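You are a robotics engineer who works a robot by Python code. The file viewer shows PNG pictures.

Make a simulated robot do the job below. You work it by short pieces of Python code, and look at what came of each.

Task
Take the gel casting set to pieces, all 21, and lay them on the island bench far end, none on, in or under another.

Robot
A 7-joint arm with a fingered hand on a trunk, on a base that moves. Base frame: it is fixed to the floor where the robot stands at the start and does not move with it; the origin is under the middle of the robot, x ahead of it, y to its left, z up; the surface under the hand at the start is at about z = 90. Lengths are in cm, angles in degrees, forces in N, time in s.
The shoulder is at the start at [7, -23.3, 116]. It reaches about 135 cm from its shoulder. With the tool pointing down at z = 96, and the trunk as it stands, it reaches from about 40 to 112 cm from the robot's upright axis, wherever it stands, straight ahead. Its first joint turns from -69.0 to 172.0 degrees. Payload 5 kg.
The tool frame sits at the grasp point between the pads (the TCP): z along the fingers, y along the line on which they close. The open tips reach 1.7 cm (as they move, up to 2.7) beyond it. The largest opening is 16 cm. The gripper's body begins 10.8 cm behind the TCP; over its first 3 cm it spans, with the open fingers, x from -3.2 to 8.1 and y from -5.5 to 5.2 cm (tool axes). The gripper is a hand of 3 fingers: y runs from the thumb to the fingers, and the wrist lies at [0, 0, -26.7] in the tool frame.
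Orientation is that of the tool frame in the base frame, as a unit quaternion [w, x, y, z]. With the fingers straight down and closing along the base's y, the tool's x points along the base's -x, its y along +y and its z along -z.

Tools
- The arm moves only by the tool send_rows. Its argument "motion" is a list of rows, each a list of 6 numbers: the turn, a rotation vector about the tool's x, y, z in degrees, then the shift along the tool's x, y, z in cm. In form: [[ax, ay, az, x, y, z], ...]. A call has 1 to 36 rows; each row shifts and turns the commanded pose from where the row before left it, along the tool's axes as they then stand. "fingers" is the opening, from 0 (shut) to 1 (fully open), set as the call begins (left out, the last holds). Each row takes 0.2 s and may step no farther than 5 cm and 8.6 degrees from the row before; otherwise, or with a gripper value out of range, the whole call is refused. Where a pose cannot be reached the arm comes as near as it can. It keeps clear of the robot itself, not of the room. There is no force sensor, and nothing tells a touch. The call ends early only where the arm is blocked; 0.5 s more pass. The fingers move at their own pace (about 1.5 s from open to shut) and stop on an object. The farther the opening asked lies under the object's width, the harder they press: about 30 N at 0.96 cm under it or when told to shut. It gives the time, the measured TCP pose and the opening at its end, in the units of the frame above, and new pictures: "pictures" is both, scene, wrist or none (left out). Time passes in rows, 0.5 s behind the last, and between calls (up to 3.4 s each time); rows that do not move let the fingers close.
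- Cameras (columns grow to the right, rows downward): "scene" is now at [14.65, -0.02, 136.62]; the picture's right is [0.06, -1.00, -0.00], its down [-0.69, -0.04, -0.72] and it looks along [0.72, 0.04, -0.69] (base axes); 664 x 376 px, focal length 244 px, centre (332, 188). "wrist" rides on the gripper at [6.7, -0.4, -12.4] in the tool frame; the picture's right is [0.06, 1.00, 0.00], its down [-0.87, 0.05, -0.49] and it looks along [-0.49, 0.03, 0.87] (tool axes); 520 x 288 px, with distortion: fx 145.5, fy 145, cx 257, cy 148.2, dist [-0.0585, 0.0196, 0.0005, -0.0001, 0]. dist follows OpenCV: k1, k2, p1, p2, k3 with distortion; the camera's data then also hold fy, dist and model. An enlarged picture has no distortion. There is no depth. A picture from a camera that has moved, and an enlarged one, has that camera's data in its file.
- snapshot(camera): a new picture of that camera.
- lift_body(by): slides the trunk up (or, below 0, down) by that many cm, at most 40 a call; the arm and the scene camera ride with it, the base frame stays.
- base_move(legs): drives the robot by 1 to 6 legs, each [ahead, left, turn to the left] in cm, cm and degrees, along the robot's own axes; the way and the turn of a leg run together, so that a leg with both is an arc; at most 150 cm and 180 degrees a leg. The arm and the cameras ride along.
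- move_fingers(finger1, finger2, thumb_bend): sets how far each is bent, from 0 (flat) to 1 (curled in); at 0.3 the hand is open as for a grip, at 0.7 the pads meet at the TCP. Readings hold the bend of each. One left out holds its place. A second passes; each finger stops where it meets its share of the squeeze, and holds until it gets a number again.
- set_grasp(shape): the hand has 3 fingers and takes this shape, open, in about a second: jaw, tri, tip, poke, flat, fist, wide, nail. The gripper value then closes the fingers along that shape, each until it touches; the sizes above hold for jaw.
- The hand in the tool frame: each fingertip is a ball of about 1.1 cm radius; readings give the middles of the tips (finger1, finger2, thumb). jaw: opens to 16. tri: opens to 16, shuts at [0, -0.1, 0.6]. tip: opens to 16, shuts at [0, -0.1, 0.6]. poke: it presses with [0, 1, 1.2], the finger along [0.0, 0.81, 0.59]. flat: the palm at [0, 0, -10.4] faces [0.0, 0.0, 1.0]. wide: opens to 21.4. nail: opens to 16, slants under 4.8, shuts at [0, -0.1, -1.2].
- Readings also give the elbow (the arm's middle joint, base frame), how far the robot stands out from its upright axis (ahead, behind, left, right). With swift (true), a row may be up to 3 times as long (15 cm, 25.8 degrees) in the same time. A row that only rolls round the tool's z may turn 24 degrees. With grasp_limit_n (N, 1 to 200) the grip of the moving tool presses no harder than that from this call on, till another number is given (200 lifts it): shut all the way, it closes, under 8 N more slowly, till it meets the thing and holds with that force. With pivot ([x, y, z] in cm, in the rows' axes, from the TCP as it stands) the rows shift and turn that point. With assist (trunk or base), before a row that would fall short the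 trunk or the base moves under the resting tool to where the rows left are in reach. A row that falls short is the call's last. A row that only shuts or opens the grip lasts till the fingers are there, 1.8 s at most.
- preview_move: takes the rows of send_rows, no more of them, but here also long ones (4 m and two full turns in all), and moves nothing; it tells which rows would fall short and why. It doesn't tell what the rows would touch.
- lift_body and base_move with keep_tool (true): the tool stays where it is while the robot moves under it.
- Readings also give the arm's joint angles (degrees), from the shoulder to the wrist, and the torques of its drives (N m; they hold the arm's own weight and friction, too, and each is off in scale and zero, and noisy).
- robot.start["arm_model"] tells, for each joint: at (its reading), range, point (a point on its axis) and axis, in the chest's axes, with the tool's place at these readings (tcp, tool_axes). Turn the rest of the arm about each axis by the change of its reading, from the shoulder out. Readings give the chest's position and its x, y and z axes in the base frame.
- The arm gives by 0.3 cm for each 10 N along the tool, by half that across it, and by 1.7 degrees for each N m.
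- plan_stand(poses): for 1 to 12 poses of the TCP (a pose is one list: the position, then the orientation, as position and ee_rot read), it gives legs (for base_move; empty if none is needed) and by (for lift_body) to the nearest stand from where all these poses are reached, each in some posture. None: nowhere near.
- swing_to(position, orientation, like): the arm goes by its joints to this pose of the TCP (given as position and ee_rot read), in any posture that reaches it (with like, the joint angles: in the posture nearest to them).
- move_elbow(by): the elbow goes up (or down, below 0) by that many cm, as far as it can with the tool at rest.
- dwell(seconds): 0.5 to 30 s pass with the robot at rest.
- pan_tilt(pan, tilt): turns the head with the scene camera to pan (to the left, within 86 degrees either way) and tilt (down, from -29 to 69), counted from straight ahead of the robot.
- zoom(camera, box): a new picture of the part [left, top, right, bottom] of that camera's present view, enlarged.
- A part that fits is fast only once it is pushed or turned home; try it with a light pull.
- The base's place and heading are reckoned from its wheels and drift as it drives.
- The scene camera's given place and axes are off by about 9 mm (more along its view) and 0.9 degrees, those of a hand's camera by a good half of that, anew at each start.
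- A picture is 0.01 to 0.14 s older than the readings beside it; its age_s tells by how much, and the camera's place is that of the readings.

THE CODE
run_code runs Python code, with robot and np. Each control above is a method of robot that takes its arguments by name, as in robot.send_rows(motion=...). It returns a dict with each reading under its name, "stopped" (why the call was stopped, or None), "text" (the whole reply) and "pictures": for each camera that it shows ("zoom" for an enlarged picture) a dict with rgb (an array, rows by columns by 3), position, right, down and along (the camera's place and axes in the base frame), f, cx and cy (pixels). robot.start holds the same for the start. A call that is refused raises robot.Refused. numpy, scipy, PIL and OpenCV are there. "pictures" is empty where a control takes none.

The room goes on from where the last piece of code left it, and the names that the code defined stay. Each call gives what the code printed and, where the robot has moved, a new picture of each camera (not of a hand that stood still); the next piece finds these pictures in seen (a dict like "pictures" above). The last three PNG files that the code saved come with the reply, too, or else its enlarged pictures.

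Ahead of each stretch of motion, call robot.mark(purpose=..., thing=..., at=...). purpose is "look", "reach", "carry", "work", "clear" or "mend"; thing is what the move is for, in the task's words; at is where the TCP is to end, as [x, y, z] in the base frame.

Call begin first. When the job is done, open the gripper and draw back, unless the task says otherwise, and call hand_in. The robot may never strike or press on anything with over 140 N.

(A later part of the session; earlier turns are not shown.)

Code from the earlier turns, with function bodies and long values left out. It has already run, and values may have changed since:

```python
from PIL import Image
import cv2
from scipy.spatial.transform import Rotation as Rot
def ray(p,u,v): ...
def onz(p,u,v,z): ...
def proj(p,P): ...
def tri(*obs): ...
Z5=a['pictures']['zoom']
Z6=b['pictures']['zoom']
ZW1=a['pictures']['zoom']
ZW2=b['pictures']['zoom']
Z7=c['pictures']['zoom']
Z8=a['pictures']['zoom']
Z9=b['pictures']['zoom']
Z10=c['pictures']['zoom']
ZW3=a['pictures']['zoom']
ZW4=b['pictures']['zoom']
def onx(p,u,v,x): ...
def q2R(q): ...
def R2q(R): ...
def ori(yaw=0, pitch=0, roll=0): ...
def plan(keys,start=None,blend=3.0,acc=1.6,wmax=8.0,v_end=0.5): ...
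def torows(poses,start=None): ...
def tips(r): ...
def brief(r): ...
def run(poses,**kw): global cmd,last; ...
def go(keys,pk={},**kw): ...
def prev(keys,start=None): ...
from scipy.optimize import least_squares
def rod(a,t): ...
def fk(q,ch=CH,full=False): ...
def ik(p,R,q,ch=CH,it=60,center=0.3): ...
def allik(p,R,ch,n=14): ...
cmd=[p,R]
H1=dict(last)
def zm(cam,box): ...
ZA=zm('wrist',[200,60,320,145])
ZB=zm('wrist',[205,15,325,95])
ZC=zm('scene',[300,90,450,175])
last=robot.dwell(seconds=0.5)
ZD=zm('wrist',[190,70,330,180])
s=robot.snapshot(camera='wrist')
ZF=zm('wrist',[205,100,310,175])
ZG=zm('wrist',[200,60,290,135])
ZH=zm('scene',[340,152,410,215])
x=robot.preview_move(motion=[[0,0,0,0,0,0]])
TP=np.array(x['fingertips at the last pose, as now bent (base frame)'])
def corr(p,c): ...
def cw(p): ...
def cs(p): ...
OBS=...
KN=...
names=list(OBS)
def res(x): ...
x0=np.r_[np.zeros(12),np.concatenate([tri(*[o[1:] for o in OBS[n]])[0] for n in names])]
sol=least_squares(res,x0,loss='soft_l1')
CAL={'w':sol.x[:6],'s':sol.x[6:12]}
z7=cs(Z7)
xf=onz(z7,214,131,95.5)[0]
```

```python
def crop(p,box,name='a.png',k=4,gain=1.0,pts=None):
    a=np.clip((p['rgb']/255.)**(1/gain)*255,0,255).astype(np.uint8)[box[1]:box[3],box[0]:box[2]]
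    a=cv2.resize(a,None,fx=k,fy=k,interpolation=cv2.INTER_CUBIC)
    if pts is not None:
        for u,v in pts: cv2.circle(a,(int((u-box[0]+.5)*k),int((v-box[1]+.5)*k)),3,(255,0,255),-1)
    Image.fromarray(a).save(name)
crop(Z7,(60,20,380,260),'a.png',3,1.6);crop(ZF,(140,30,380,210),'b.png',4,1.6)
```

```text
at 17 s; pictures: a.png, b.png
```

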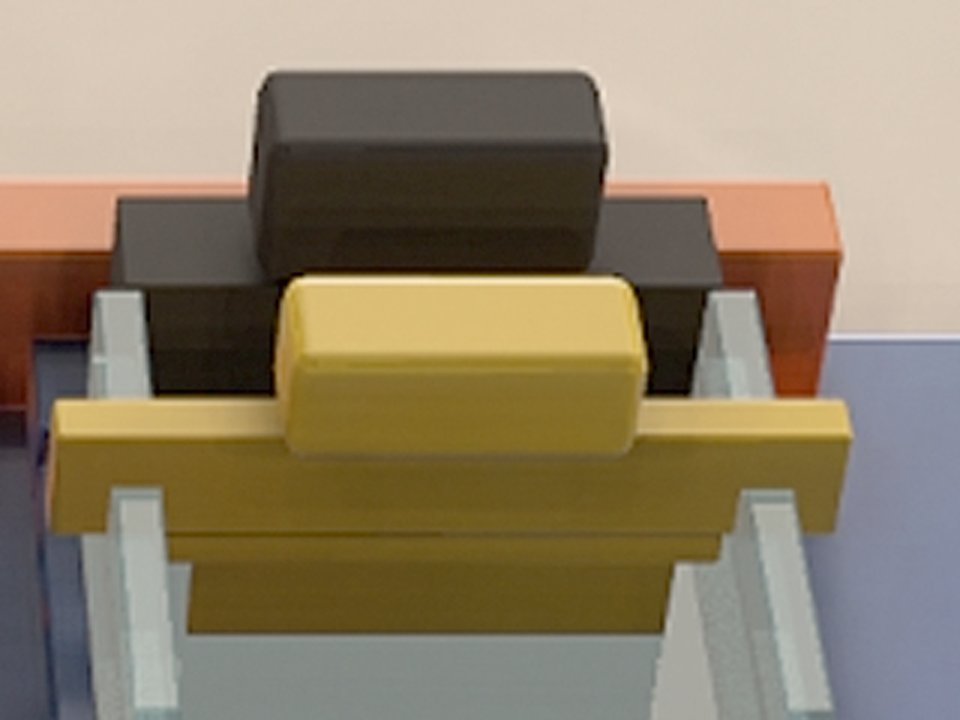

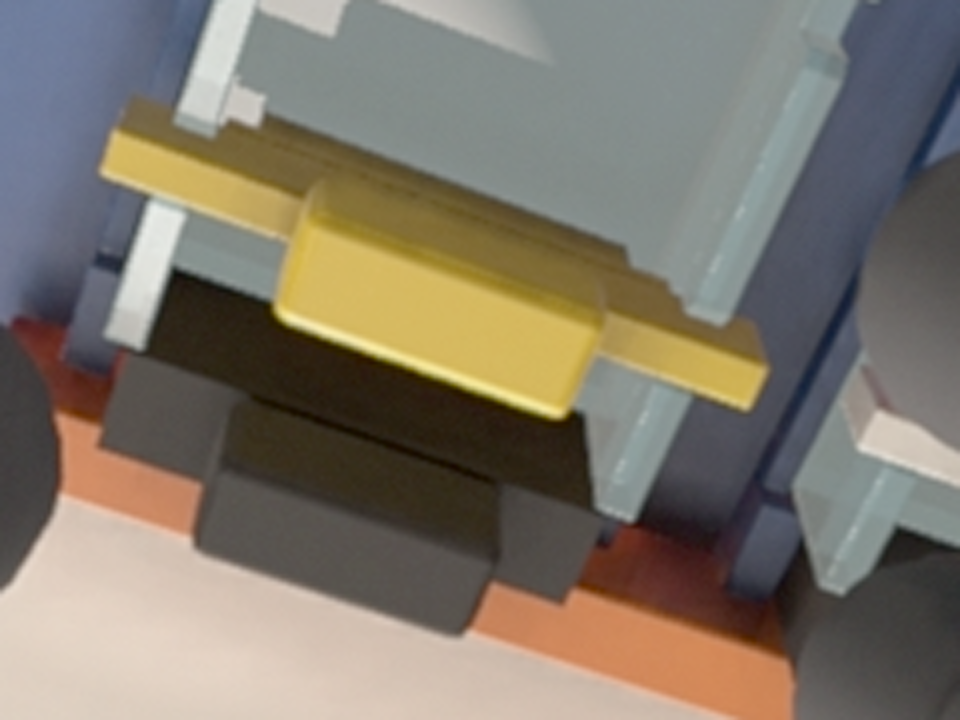

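```python
PIN=np.array([-0.76,-0.2,0.55])
def tcp_for(P,R,off=PIN): return np.array(P,float)-R.apply(off)
R=ori(20); G=tcp_for([58.2,-6.13,95.4],R);print(G)
robot.mark(purpose='reach',thing='yellow comb in tray 4',at=G.tolist())
go([(G+[0,0,2.5],R,2),(G,R,1)],fingers=0.23)
print(tips(last))
Za=zm('wrist',[205,100,310,175]);Zb=zm('scene',[340,170,400,210])
print(proj(cw(Za),tips(last)),proj(cs(Zb),tips(last)))
```

```text
[57.42 -6.2  95.95]
t 18.4 pos [57.49, -6.15, 96.01] err [0.07 0.05 0.06] aerr [-0.02  0.11  0.15] w 3.71 bend [0.61, 0.61, 0.61] stop None
   tips [[1.48, 2.94, 0.7], [-1.49, 2.95, 0.57], [0.01, -3.0, 0.52]] J [129.9, 26.5, -116.5, 127.8, -62.9, 23.4, 78.4]
[[55.09 -3.9  95.31]
 [57.87 -2.87 95.44]
 [58.51 -8.97 95.49]]
[[381.07 100.58]
 [364.19 200.95]
 [151.52 141.95]] [[227.86 263.33]
 [185.38 179.78]
 [424.77 170.67]]
at 18 s; pictures: scene, wrist, 040_zoom.png, 041_zoom.png
```

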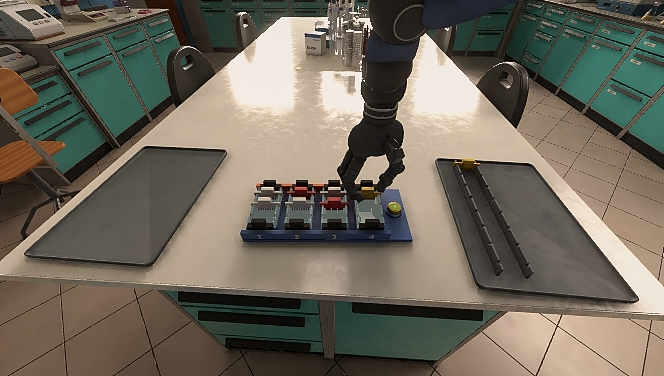

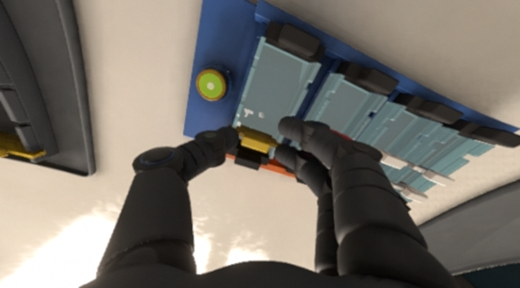

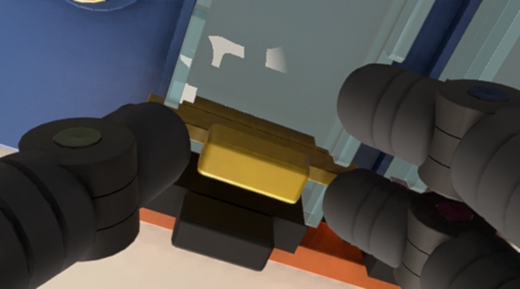

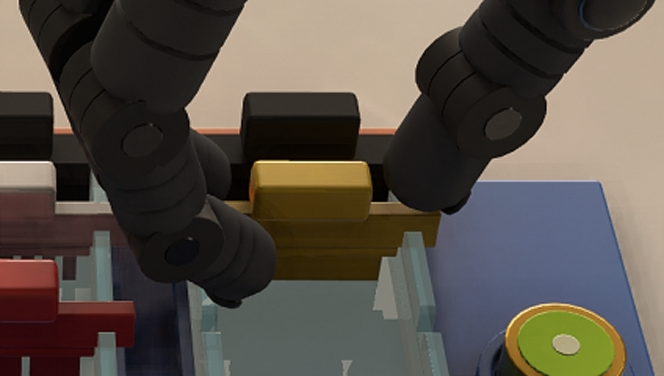

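```python
run([(G+[0,0,-0.12],R)]*4,fingers=0.0,grasp_limit_n=10)
print(tips(last))
Za=zm('wrist',[205,100,310,175]);Zb=zm('scene',[340,170,400,210])
```

```text
t 19.7 pos [57.47, -6.11, 95.99] err [0.05 0.09 0.16] aerr [0.   0.   0.15] w 2.35 bend [0.67, 0.64, 0.63] stop None
   tips [[1.49, 1.58, 0.62], [-1.52, 2.27, 0.62], [0.02, -2.45, 0.47]] J [129.8, 26.4, -116.5, 127.8, -63.0, 23.3, 78.5]
[[55.53 -5.14 95.37]
 [58.12 -3.46 95.37]
 [58.3  -8.42 95.52]]
at 20 s; pictures: scene, wrist, 044_zoom.png, 045_zoom.png
```

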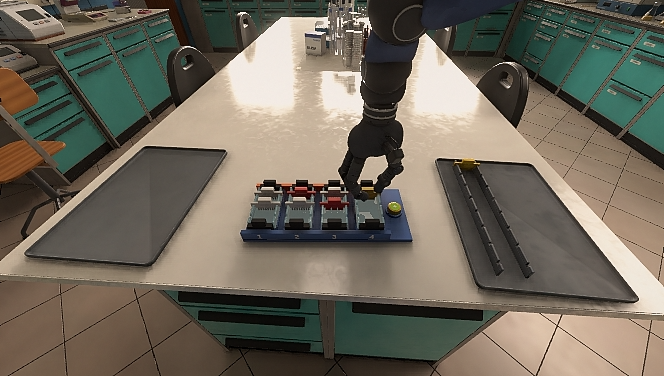

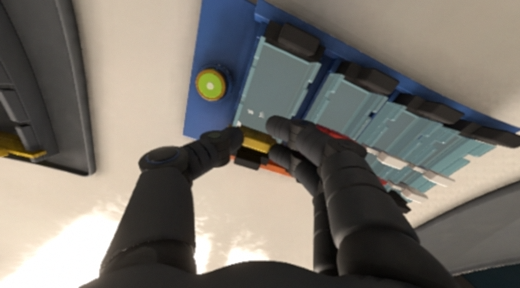

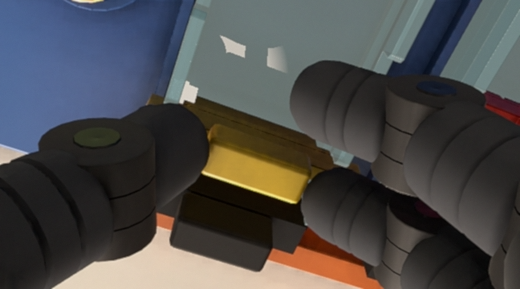

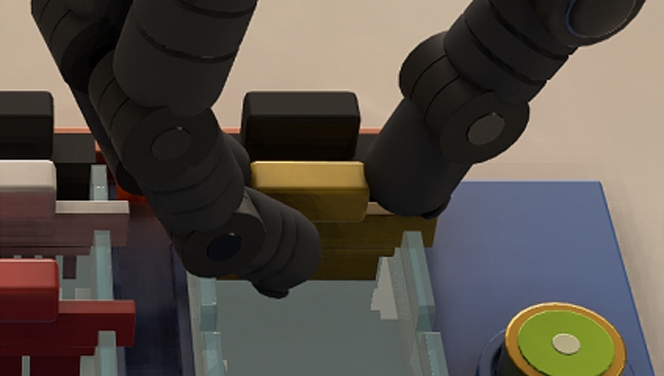

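```python
robot.mark(purpose='carry',thing='yellow comb of tray 4',at=[74,-8,92.5])
go([(G+[0,0,2],R,0.7),(G+[0,0,6],R,1.6)])
print(tips(last))
Za=zm('wrist',[205,90,310,175]);Zb=zm('scene',[335,150,410,215])
```

```text
t 21.4 pos [57.49, -6.14, 101.75] err [ 0.07  0.06 -0.2 ] aerr [0.21 0.15 0.28] w 0.0 bend [0.71, 0.69, 0.7] stop None
   tips [[1.44, 0.5, 0.7], [-1.49, 1.22, 0.56], [-0.03, -1.0, 0.52]] J [134.1, 27.4, -114.1, 126.3, -65.0, 29.7, 77.0]
[[ 55.96  -6.17 101.05]
 [ 58.46  -4.48 101.19]
 [ 57.86  -7.07 101.23]]
at 21 s; pictures: scene, wrist, 048_zoom.png, 049_zoom.png
```

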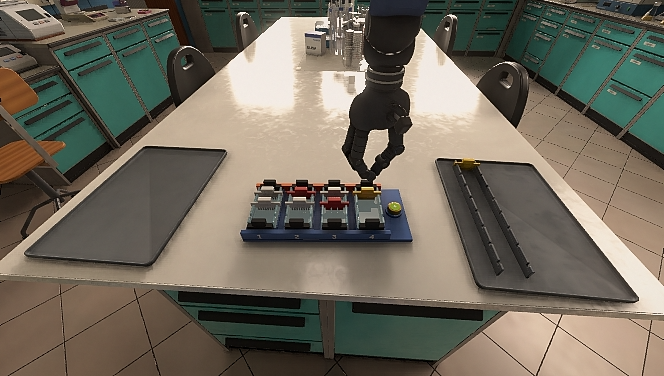

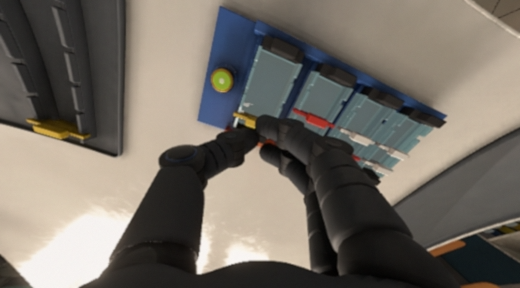

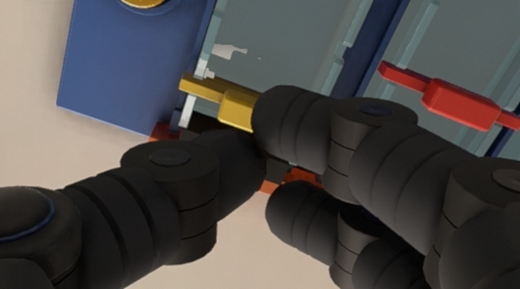

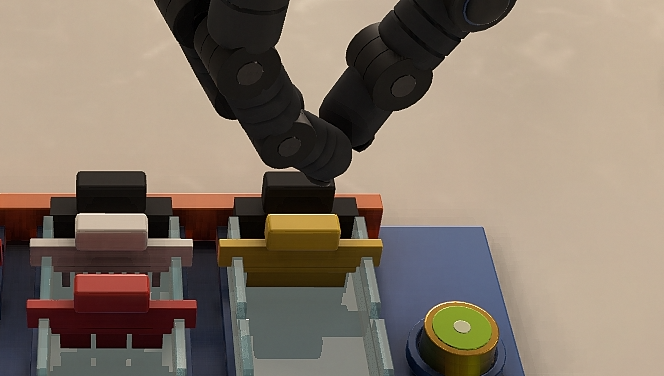

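```python
print('ytab',tri((cs(Z7),214,125.5),(cw(ZF),250,108.6),(cw(ZW1),327,73)))
print('dam tab',tri((cs(Z7),204,56.5),(cw(ZF),226.1,167.7),(cw(ZW1),293,155)))
z5=cs(Z5);z6=cs(Z6)
print(Z5['f'],Z6['f'])
crop(Z5,(80,20,664,330),'a.png',2,1.6);crop(Z6,(0,20,560,330),'b.png',2,1.6)
```

```text
ytab (array([58.16, -6.14, 95.48]), [0.08, 0.02, 0.06])
dam tab (array([60.95, -6.  , 95.28]), [0.09, 0.04, 0.08])
1256.7 1256.7
at 21 s; pictures: a.png, b.png
```

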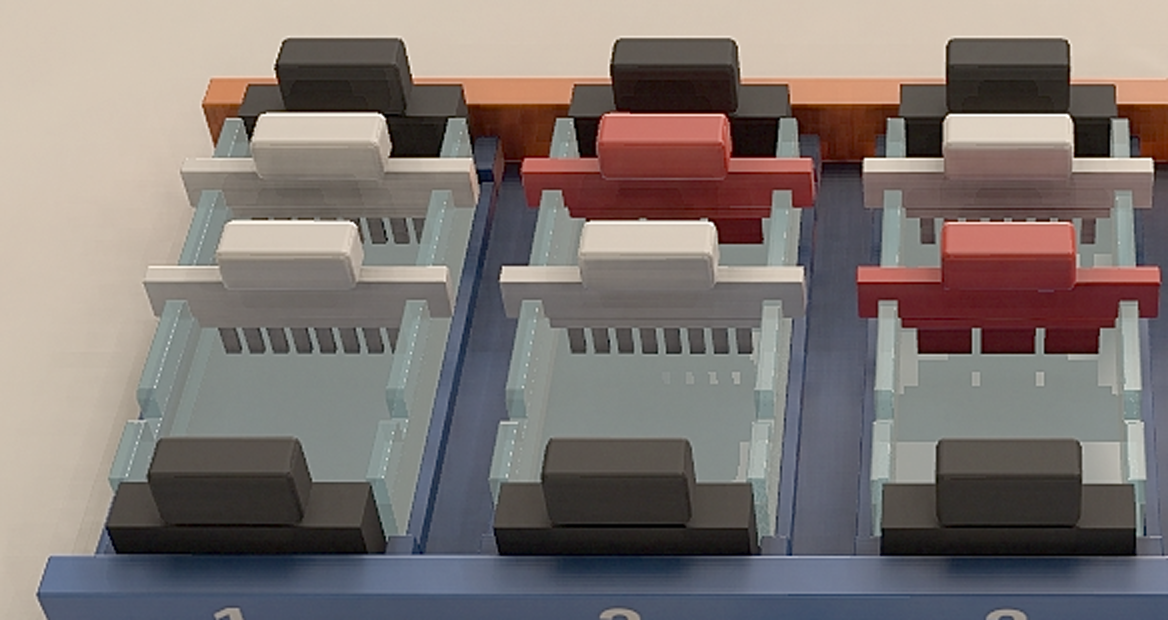

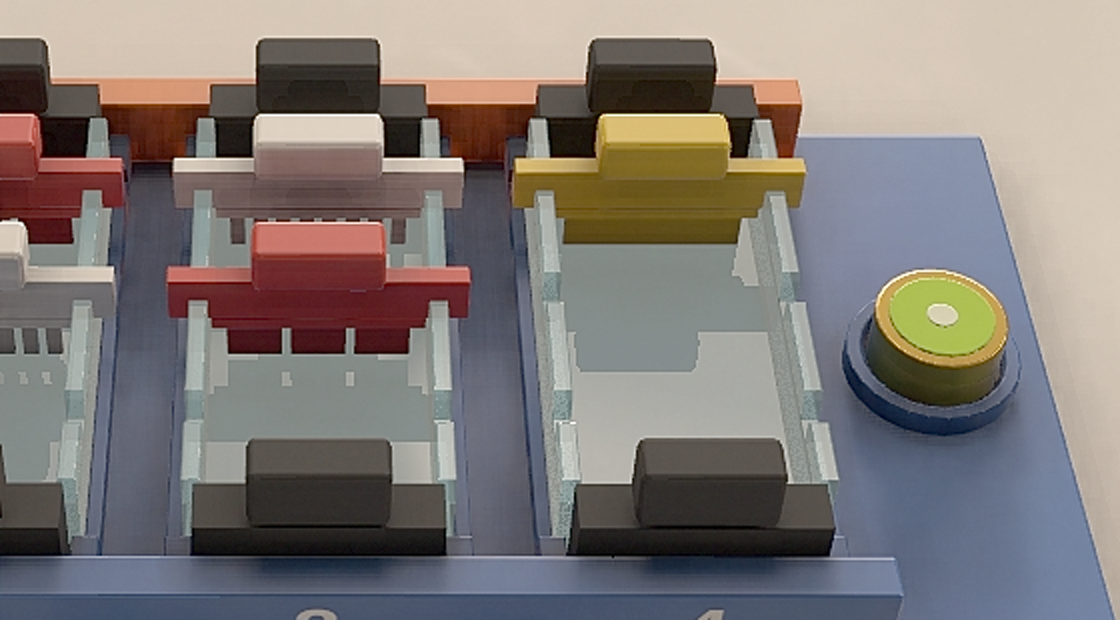

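```python
A5=lambda u,v,z:onz(z5,80+(u+.5)/2-.5,20+(v+.5)/2-.5,z)
A6=lambda u,v,z:onz(z6,(u+.5)/2-.5,20+(v+.5)/2-.5,z)
T={}
for i,(u,v) in enumerate([(343,52),(675,52),(1008,52)]):T['fd',i+1]=A5(u,v,95.3)
for i,(u,v) in enumerate([(320,127),(664,127),(1008,128)]):T['fc',i+1]=A5(u,v,95.45)
for i,(u,v) in enumerate([(290,237),(649,238),(1009,238)]):T['mc',i+1]=A5(u,v,95.45)
for i,(u,v) in enumerate([(228,456),(618,457),(1009,458)]):T['nd',i+1]=A5(u,v,95.3)
T['fd',4]=A6(652,53,95.3);T['fc',4]=A6(664,128,95.45);T['nd',4]=A6(710,458,95.3)
for k in sorted(T):print(k,T[k])
xf=A6(318,478,95.3)[0];print('near dam tab front',xf,onx(z6,159,20+525/2,xf))
print(np.degrees(np.arctan2(*(T['fd',4]-T['fd',1])[:2]*[1,-1])))
print('nd4 by wrist',onz(cw(ZB),297,152,95.3),'mc3',onz(cw(ZA),392,168,95.45),onz(cw(Za),461,107,95.45))
```

```text
('fc', 1) [56.93 18.   95.45]
('fc', 2) [57.4   9.97 95.45]
('fc', 3) [57.82  1.96 95.45]
('fc', 4) [58.29 -6.09 95.45]
('fd', 1) [59.72 18.17 95.3 ]
('fd', 2) [60.18 10.15 95.3 ]
('fd', 3) [60.64  2.11 95.3 ]
('fd', 4) [61.06 -5.94 95.3 ]
('mc', 1) [53.38 17.76 95.45]
('mc', 2) [53.81  9.76 95.45]
('mc', 3) [54.27  1.74 95.45]
('nd', 1) [47.28 17.47 95.3 ]
('nd', 2) [47.72  9.45 95.3 ]
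('nd', 3) [48.16  1.41 95.3 ]
('nd', 4) [48.62 -6.61 95.3 ]
near dam tab front 47.635458383537454 [47.64  1.39 93.72]
3.1988834951114784
nd4 by wrist [48.51 -6.54 95.3 ] mc3 [54.21  1.53 95.45] [54.28  1.37 95.45]
at 21 s; pictures: none, as the robot has not moved
```

```python
YAW=3.1;U=np.array([np.cos(np.radians(YAW)),np.sin(np.radians(YAW)),0]);V=np.array([-U[1],U[0],0]);Z=np.array([0,0,1.])
O=np.array([60.95,-6.0,0])
def SP(lane,u,z,v=0): return O+u*U+(8.0*(4-lane)+v)*V+z*Z
z9=cs(Z9);fr=onz(z9,538,321,91.0);print('plate',fr,onx(z9,535,343,fr[0]))
PIN1=np.array([0.75,-0.1,0.58]);RP=ori(YAW-16.8)
G=tcp_for(SP(4,0,94.92),RP,PIN1);print(G)
robot.mark(purpose='reach',thing='far dam of lane 4',at=G.tolist())
last=robot.set_grasp(shape='jaw')
ps=plan([(G+[0,0,4.2],RP,1.0)],wmax=5)
run(ps,fingers=0.25,grasp_limit_n=20)
print(tips(last))
Za=zm('wrist',[205,100,310,175]);Zb=zm('scene',[335,145,410,205])
```

```text
plate [ 47.34 -15.76  91.  ] [ 47.34 -15.9   89.99]
[61.7  -6.08 95.5 ]
t 24.6 pos [61.65, -6.02, 99.74] err [-0.05  0.06  0.04] aerr [0.15 0.33 0.03] w 4.33 bend [0.6, 0.6, 0.58] stop None
   tips [[1.45, 3.05, 0.62], [-1.56, 3.0, 0.58], [0.04, -3.49, 0.4]] J [130.3, 26.5, -115.1, 121.3, -66.4, 27.6, 106.2]
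[[60.96 -2.71 99.13]
 [63.87 -3.47 99.15]
 [60.78 -9.4  99.34]]
at 25 s; pictures: scene, wrist, 053_zoom.png, 054_zoom.png
```

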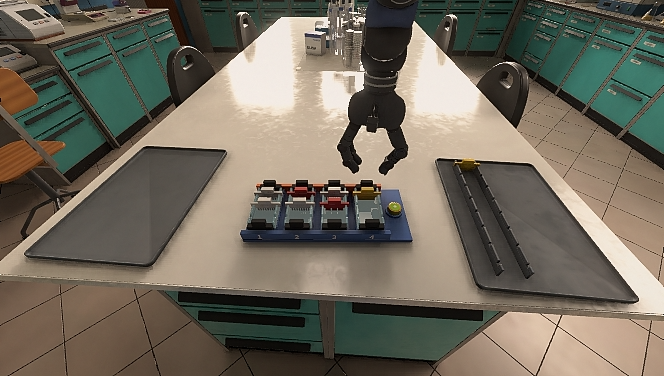

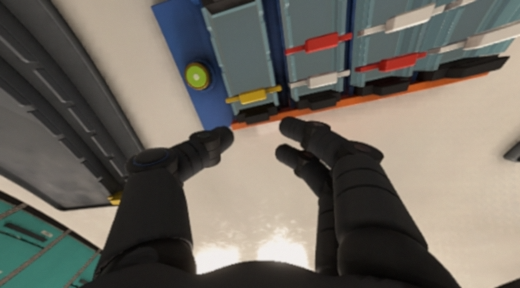

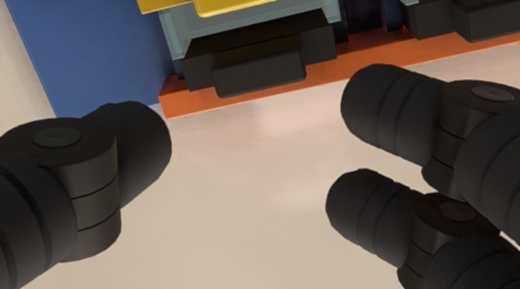

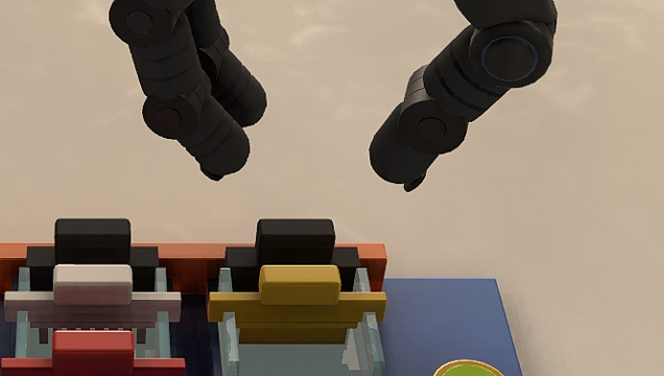

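```python
print(onz(cw(Za),260,81,95.3))
G=tcp_for(SP(4,0,94.97),RP,PIN1)
go([(G,RP,1.4)])
print(tips(last))
Zb0=zm('scene',[340,165,400,205])
run([(G,RP)]*3,fingers=0.0,grasp_limit_n=20)
print(tips(last),last['joint torques'])
Za=zm('wrist',[205,90,310,165]);Zb=zm('scene',[340,165,400,205])
```

```text
[61.1  -5.99 95.3 ]
t 25.8 pos [61.59, -5.89, 95.57] err [-0.11  0.19  0.02] aerr [0.03 0.23 0.15] w 3.93 bend [0.6, 0.6, 0.6] stop None
   tips [[1.45, 3.05, 0.62], [-1.56, 3.0, 0.58], [0.01, -3.21, 0.52]] J [127.5, 25.9, -116.7, 122.2, -64.7, 23.6, 107.2]
[[60.89 -2.58 94.95]
 [63.81 -3.34 94.98]
 [60.83 -9.01 95.05]]
t 27.3 pos [61.58, -5.9, 95.6] err [-0.12  0.18  0.05] aerr [0.14 0.21 0.15] w 2.38 bend [0.62, 0.7, 0.62] stop None
   tips [[1.47, 2.6, 0.7], [-1.5, 1.12, 0.74], [0.02, -2.86, 0.48]] J [127.5, 26.0, -116.7, 122.3, -64.6, 23.6, 107.2]
[[60.76 -3.03 94.91]
 [63.3  -5.16 94.86]
 [60.89 -8.67 95.12]] [30.26, -0.71, 20.6, -10.32, -0.07, 1.05, -0.85]
at 28 s; pictures: scene, wrist, 057_zoom.png, 059_zoom.png, 060_zoom.png
```

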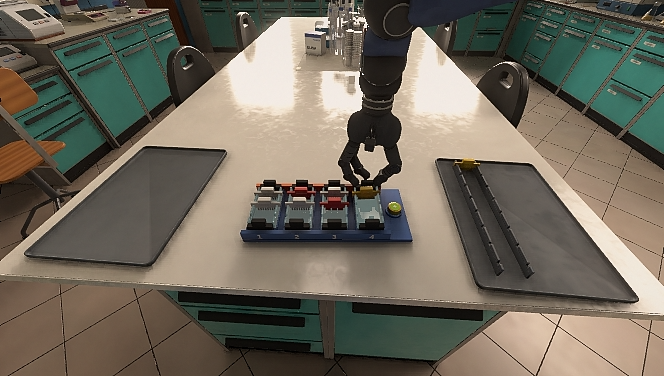

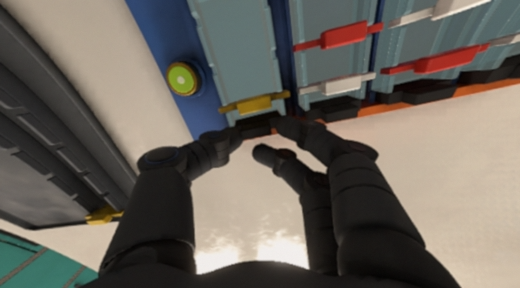

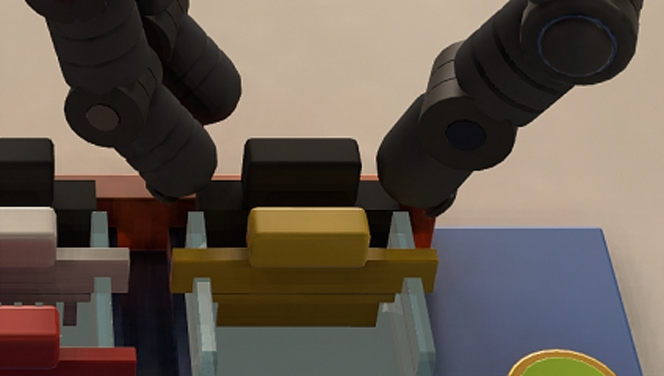

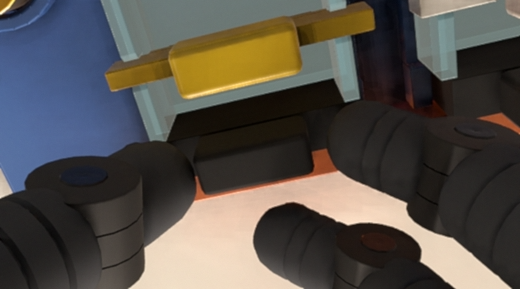

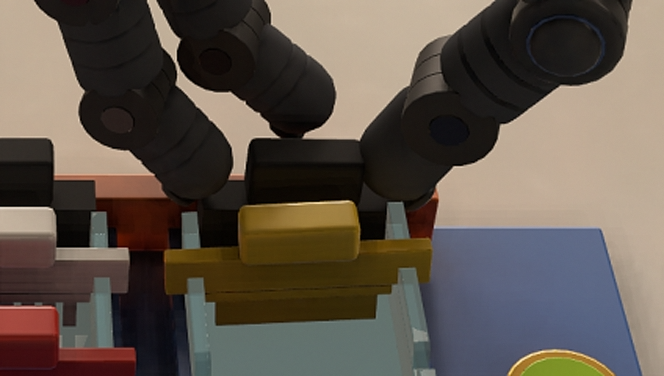

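```python
Zc=zm('scene',[345,172,390,200]);print(Zc['f'])
TP=tips(last);pp=proj(cs(Zc),TP);print(pp)
ref=[SP(4,du,93.72,v) for du in(-.6,.6) for v in(-2.8,2.8)]
crop(Zc,(40,40,640,330),'a.png',2,2.2,np.r_[pp,proj(cs(Zc),np.array(ref))])
crop(ZC,(80,190,220,320),'b.png',6,2.2,proj(cs(ZC),tips(H1)))
crop(Za,(60,40,460,289),'c.png',3,2.2,proj(cw(Za),TP))
```

```text
3276.4
[[162.57 142.56]
 [273.3   59.73]
 [469.65 141.62]]
at 28 s; pictures: a.png, b.png, c.png
```

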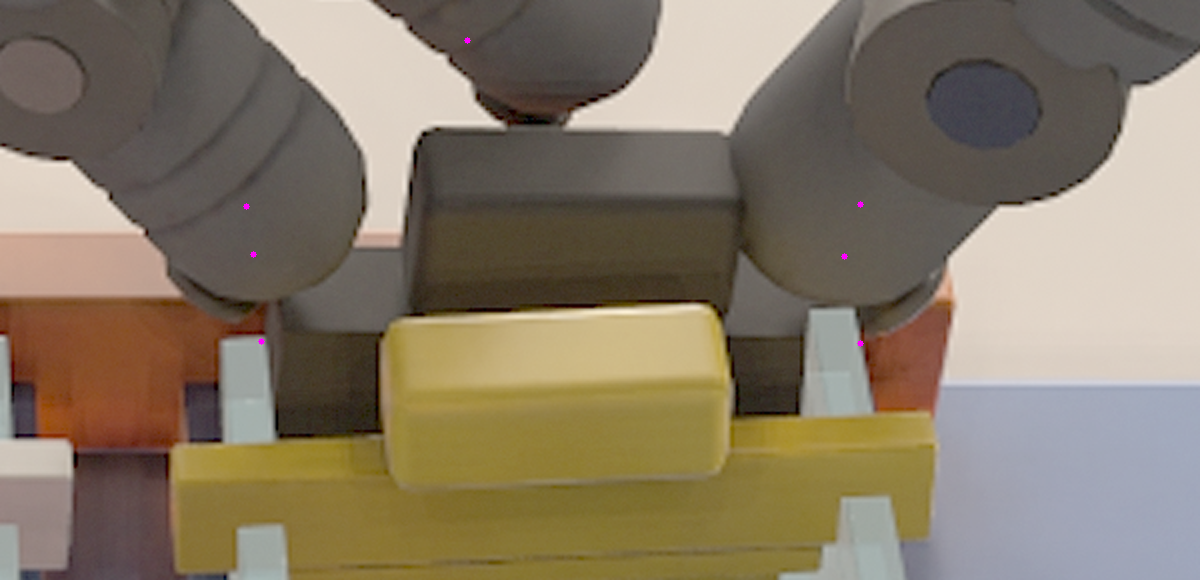

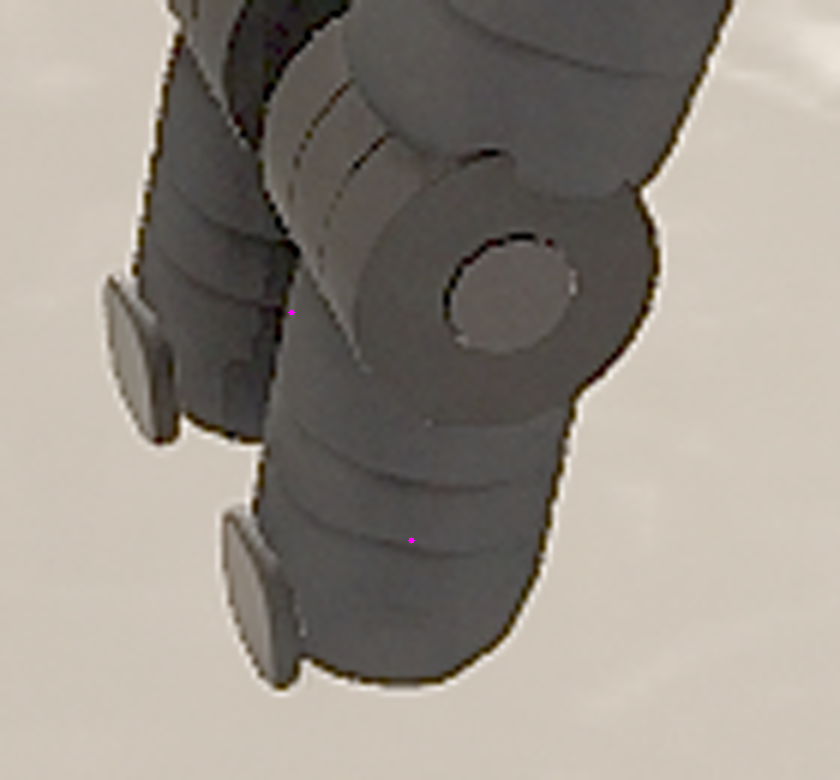

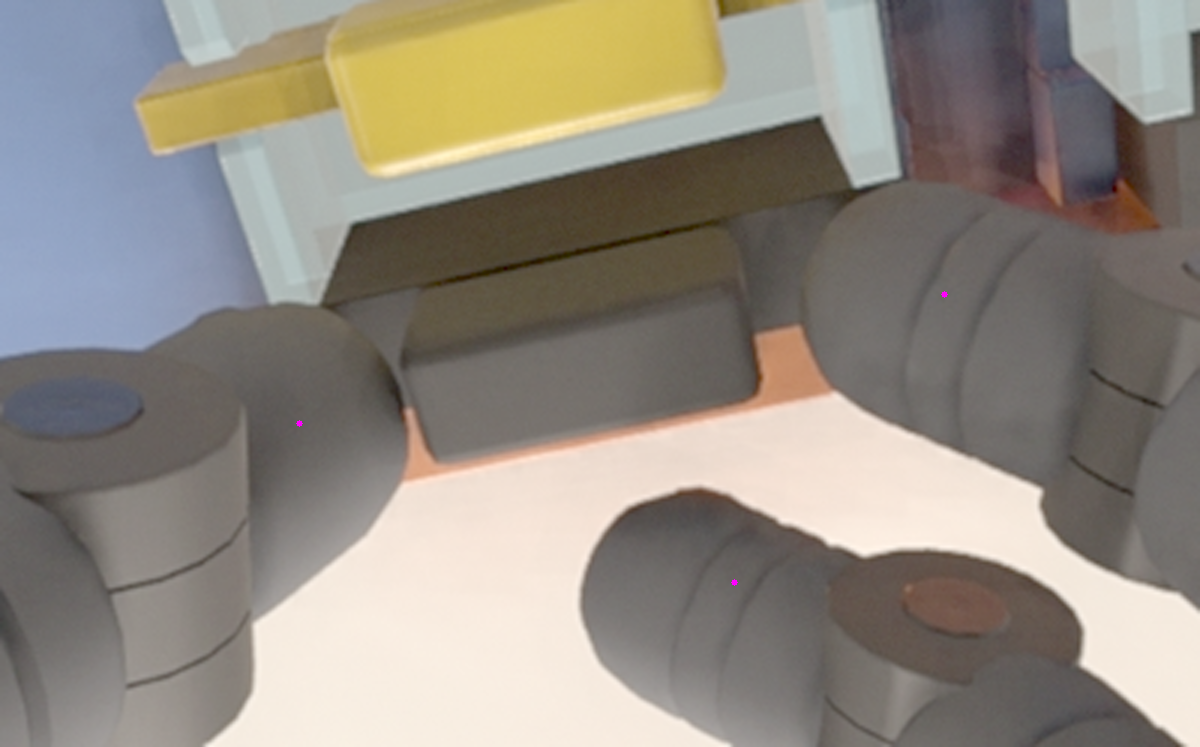

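```python
robot.mark(purpose='carry',thing='far dam of lane 4',at=[68.5,-21.5,94.6])
go([(G+[0.1,0,1.5],RP,0.5)])
print(tips(last),last['joint torques'])
Za=zm('wrist',[205,90,310,165]);Zb=zm('scene',[340,160,410,210])
```

```text
t 28.9 pos [61.66, -5.99, 97.04] err [-0.14  0.09 -0.01] aerr [0.03 0.23 0.15] w 1.66 bend [0.63, 0.76, 0.64] stop None
   tips [[1.55, 2.38, 0.65], [-1.46, -0.53, 0.03], [-0.02, -1.95, 0.34]] J [128.5, 26.1, -116.1, 121.8, -65.5, 25.1, 106.7]
[[60.71 -3.31 96.4 ]
 [62.96 -6.85 97.  ]
 [61.22 -7.89 96.7 ]] [30.16, -1.75, 22.3, -12.36, 0.52, 0.5, -0.95]
at 29 s; pictures: scene, wrist, 064_zoom.png, 065_zoom.png
```

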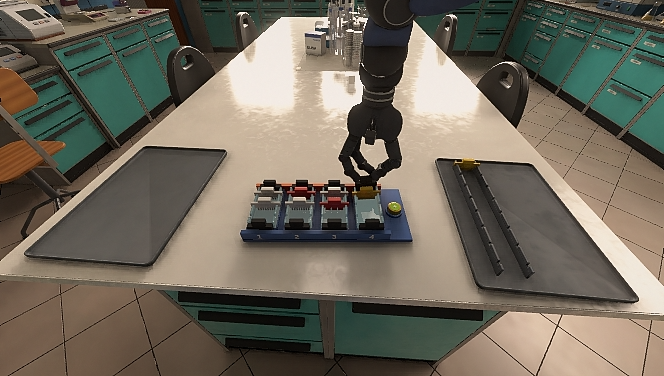

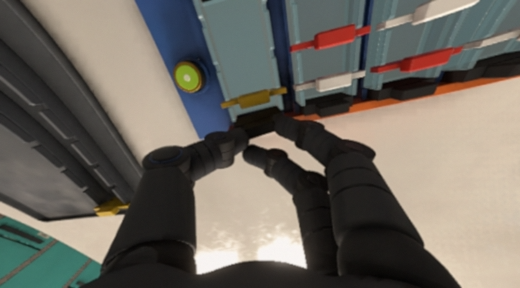

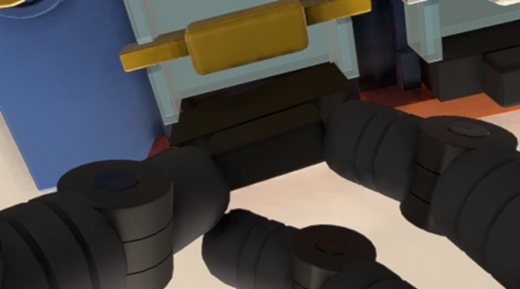

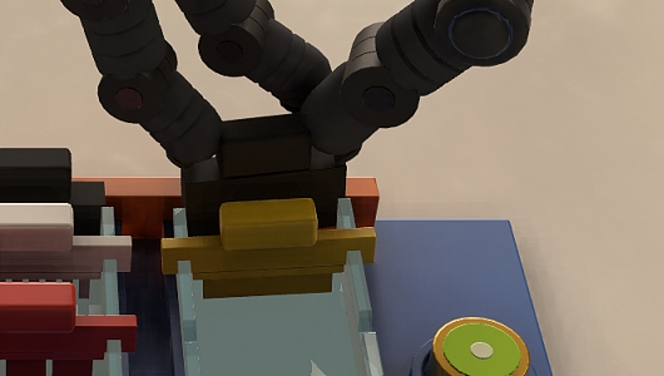

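```python
Pc=SP(4,0.12,96.55);R2=ori(YAW-16.8-3.5)
G2=tcp_for(Pc,R2,np.array([0.76,0.2,0.5]));print(G2,cmd[0])
go([(G2+[0,0,0.2],R2,0.3,0),(G2+[0,0,2.4],R2,0.6)])
print(tips(last),last['joint torques'])
Za=zm('wrist',[205,90,310,165]);Zb=zm('scene',[335,155,415,235])
```

```text
[61.74 -6.41 97.05] [61.8  -6.08 97.05]
t 30.7 pos [61.66, -6.39, 99.43] err [-0.08  0.02 -0.02] aerr [0.13 0.1  0.18] w 1.58 bend [0.63, 0.73, 0.64] stop None
   tips [[1.55, 2.38, 0.65], [-1.53, 0.01, 0.5], [0.02, -2.15, 0.4]] J [129.8, 26.9, -114.7, 121.5, -67.0, 27.0, 109.5]
[[60.87 -3.66 98.79]
 [63.13 -6.83 98.93]
 [61.01 -8.44 99.03]] [30.0, -0.93, 20.46, -11.61, 0.09, 1.17, -0.94]
at 31 s; pictures: scene, wrist, 068_zoom.png, 069_zoom.png
```

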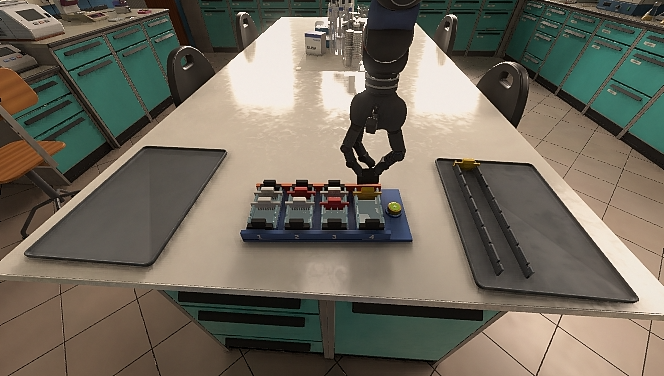

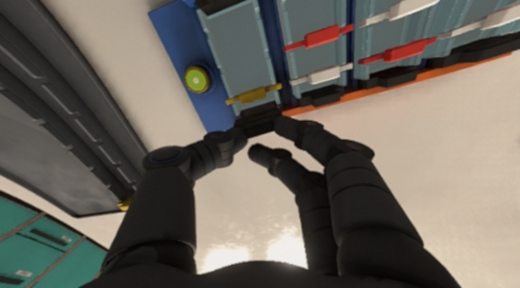

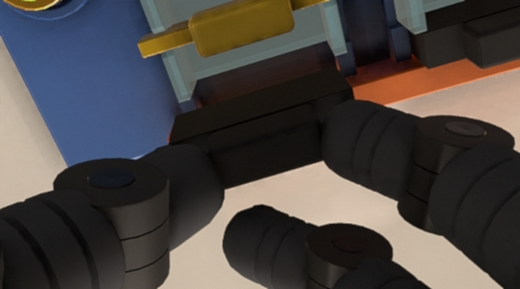

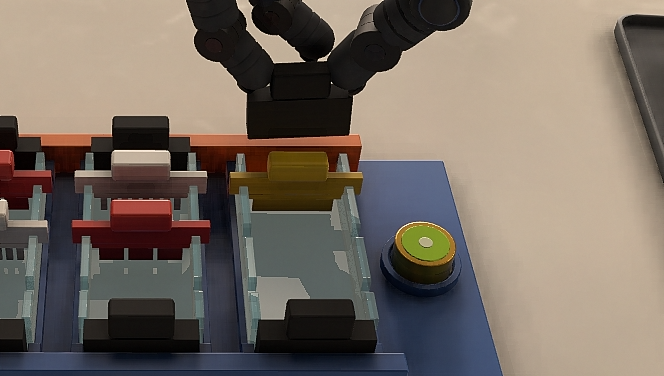

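```python
print(onx(cs(Zb),300,137,60.35),onx(cs(Zb),250,138,60.2),onx(cs(Zb),349,135,60.5))
hb=cmd[0][2]-onx(cs(Zb),300,137,60.35)[2];print('tcp over bottom',hb)
D=np.array([69.3,-20.5,90+hb+0.0])
robot.mark(purpose='carry',thing='far dam of lane 4',at=D.tolist())
go([([67.5,-15,99.8],R2,3.0),(D+[0,0,2.5],R2,2.5,1.5),(D,R2,0.9)])
print(tips(last),last['joint torques'])
Za=zm('wrist',[205,90,310,165]);uv=proj(cs(seen['scene']),D-[0,0,2])[0];Zb=zm('scene',[uv[0]-35,uv[1]-25,uv[0]+35,uv[1]+25])
```

```text
[60.35 -6.32 94.93] [60.2  -3.69 94.86] [60.5  -8.87 95.07]
tcp over bottom 4.519580791644003
t 33.2 pos [69.15, -20.48, 94.58] err [-0.15  0.02  0.06] aerr [0.24 0.08 0.18] w 1.47 bend [0.63, 0.74, 0.65] stop None
   tips [[1.55, 2.38, 0.65], [-1.53, -0.01, 0.39], [0.02, -2.15, 0.4]] J [128.6, 36.4, -125.0, 115.4, -67.9, 22.9, 91.1]
[[ 68.36 -17.75  93.94]
 [ 70.61 -20.94  94.19]
 [ 68.5  -22.53  94.17]] [28.48, -6.25, 19.71, -9.03, 0.2, 1.03, -1.03]
at 33 s; pictures: scene, wrist, 072_zoom.png, 073_zoom.png
```

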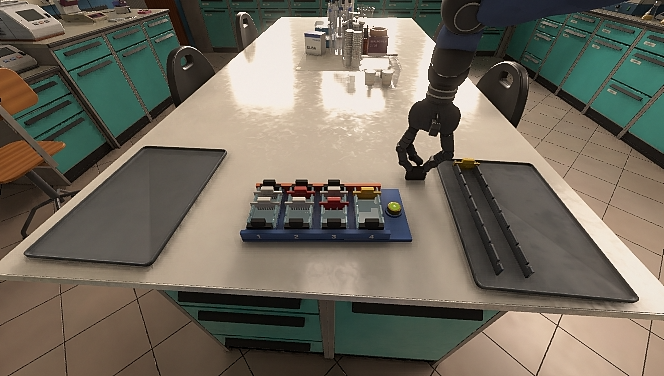

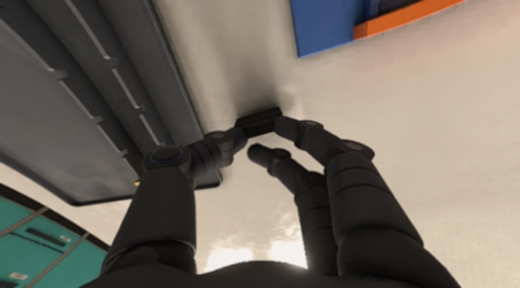

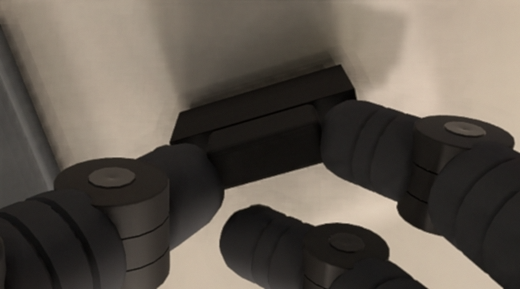

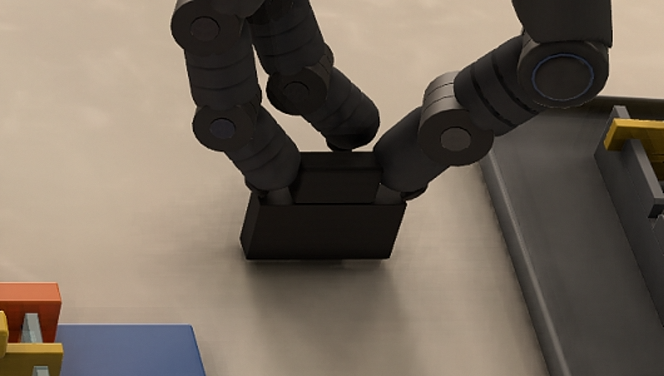

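```python
robot.mark(purpose='clear',thing='far dam of lane 4',at=(D+[0,0,4]).tolist())
run([(D-[0,0,0.08],R2)],fingers=0.245)
RP=ori(YAW-16.8,0,-1.2);PIN1=np.array([0.76,-0.08,0.56])
print('thumb, finger heights',RP.apply([[0,-2.6,.48],[1.5,2.45,.65]])[:,2])
G=tcp_for(SP(3,0.05,95.1),RP,PIN1)
robot.mark(purpose='reach',thing='far dam of lane 3',at=G.tolist())
go([(D+[0,0,5.2],R2,1.6,2),(G+[1.5,-3,4.2],RP,4,2),(G+[0,0,2.2],RP,2)])
print(tips(last))
def view(P=None,w=35,wb=(205,80,310,165)):
    global Za,Zb
    if P is None: P=cmd[0]-[0,0,1.5]
    Za=zm('wrist',wb);uv=proj(cs(seen['scene']),P)[0];Zb=zm('scene',[uv[0]-w,uv[1]-w*0.6,uv[0]+w,uv[1]+w*0.6])
view(SP(3,0,96))
print(proj(cw(Za),SP(3,0,95.3)),proj(cs(Zb),SP(3,0,95.3)))
```

```text
t 34.7 pos [69.26, -20.42, 94.45] err [-0.04  0.08  0.01] aerr [0.13 0.1  0.18] w 4.0 bend [0.59, 0.61, 0.6] stop None
   tips [[1.5, 3.2, 0.61], [-1.49, 2.91, 0.58], [0.03, -3.19, 0.49]] J [128.5, 36.4, -125.0, 115.5, -67.9, 22.7, 91.2]
thumb, finger heights [-0.53 -0.6 ]
t 37.6 pos [61.15, 1.89, 97.82] err [-0.17  0.01 -0.04] aerr [-0.23  0.4  -0.08] w 3.91 bend [0.6, 0.6, 0.6] stop None
   tips [[1.52, 2.97, 0.64], [-1.49, 2.91, 0.58], [0.01, -3.12, 0.58]] J [127.3, 19.4, -112.3, 118.9, -64.2, 26.1, 112.6]
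[[60.38  5.15 97.23]
 [63.29  4.37 97.28]
 [60.4  -1.13 97.19]]
[[251.94 157.34]] [[337.71 207.56]]
at 38 s; pictures: scene, wrist, 077_zoom.png, 078_zoom.png
```

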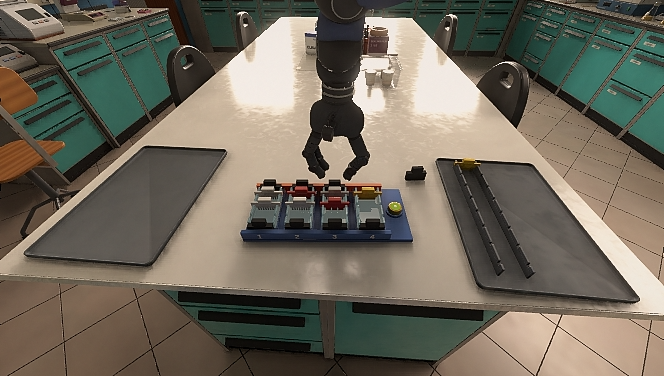

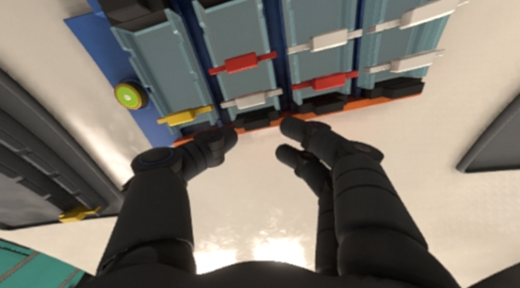

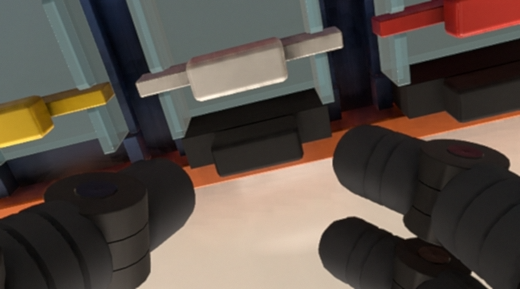

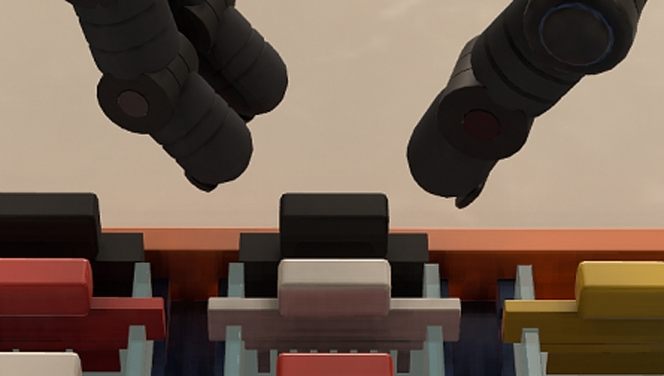

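```python
RP=ori(YAW-16.8)
def perr(): return np.array(last['position'])-cmd[0]
E=perr()*[1,1,0]
G=tcp_for(SP(3,0.08,95.08,0.18),RP,PIN1)-E*0.8
go([(G,RP,1.0)])
print(tips(last))
run([(G,RP)]*3,fingers=0.125,grasp_limit_n=15)
print(tips(last))
view(SP(3,0,95))
```

```text
t 38.5 pos [61.43, 2.1, 95.57] err [-0.05  0.04 -0.07] aerr [ 0.25  0.2  -0.08] w 3.91 bend [0.6, 0.6, 0.6] stop None
   tips [[1.52, 2.97, 0.64], [-1.49, 2.91, 0.58], [0.01, -3.12, 0.58]] J [125.5, 18.4, -113.0, 118.5, -64.3, 24.3, 112.6]
[[60.66  5.35 94.95]
 [63.57  4.57 94.99]
 [60.68 -0.93 94.98]]
t 40.2 pos [61.3, 1.88, 95.66] err [-0.18 -0.18  0.02] aerr [0.14 0.21 0.03] w 2.61 bend [0.64, 0.69, 0.63] stop None
   tips [[1.49, 2.28, 0.57], [-1.48, 1.54, 0.29], [0.01, -2.33, 0.39]] J [125.6, 18.4, -113.0, 118.5, -64.4, 24.4, 112.5]
[[60.39  4.45 95.1 ]
 [63.1   3.03 95.37]
 [60.74 -0.38 95.27]]
at 40 s; pictures: scene, wrist, 082_zoom.png, 083_zoom.png
```

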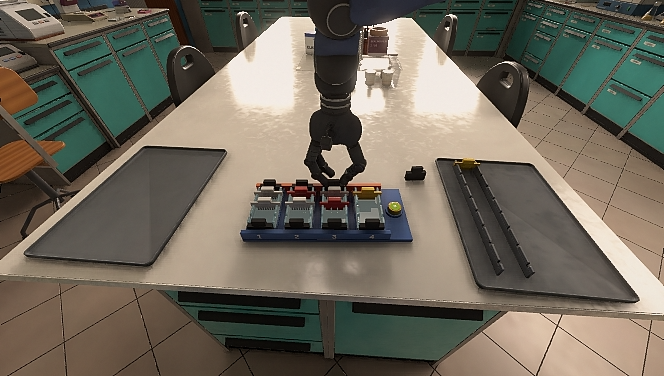

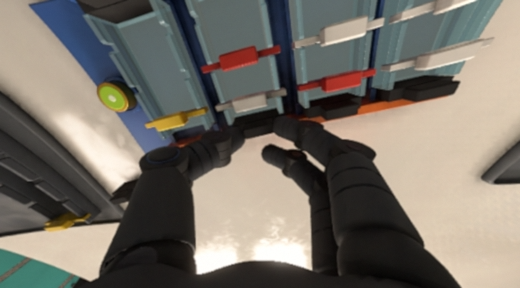

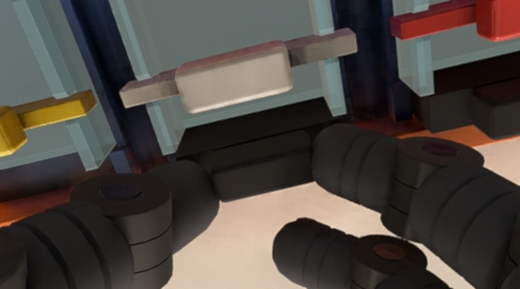

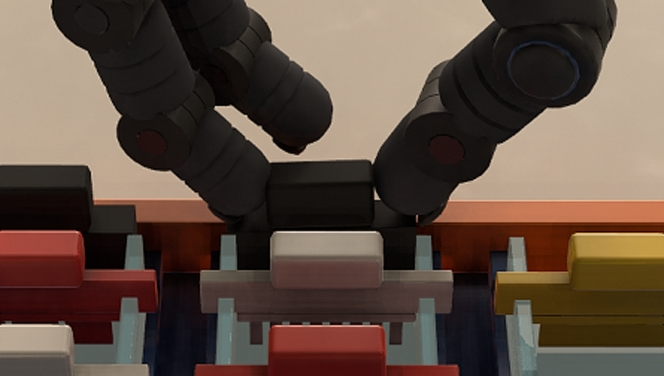

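```python
robot.mark(purpose='carry',thing='far dam of lane 3',at=[69.3,-5.8,94.6])
go([(G+[0.05,0,3.9],RP,0.9)])
print(tips(last))
view(SP(3,0,96))
```

```text
t 41.6 pos [61.44, 2.19, 99.57] err [-0.09  0.13  0.03] aerr [0.13 0.1  0.03] w 2.45 bend [0.64, 0.67, 0.64] stop None
   tips [[1.51, 2.43, 0.59], [-1.5, 1.79, 0.56], [0.01, -2.19, 0.46]] J [128.4, 18.7, -111.8, 117.6, -65.5, 28.0, 111.7]
[[60.55  4.91 98.99]
 [63.32  3.58 99.01]
 [60.91  0.07 99.11]]
at 42 s; pictures: scene, wrist, 086_zoom.png, 087_zoom.png
```

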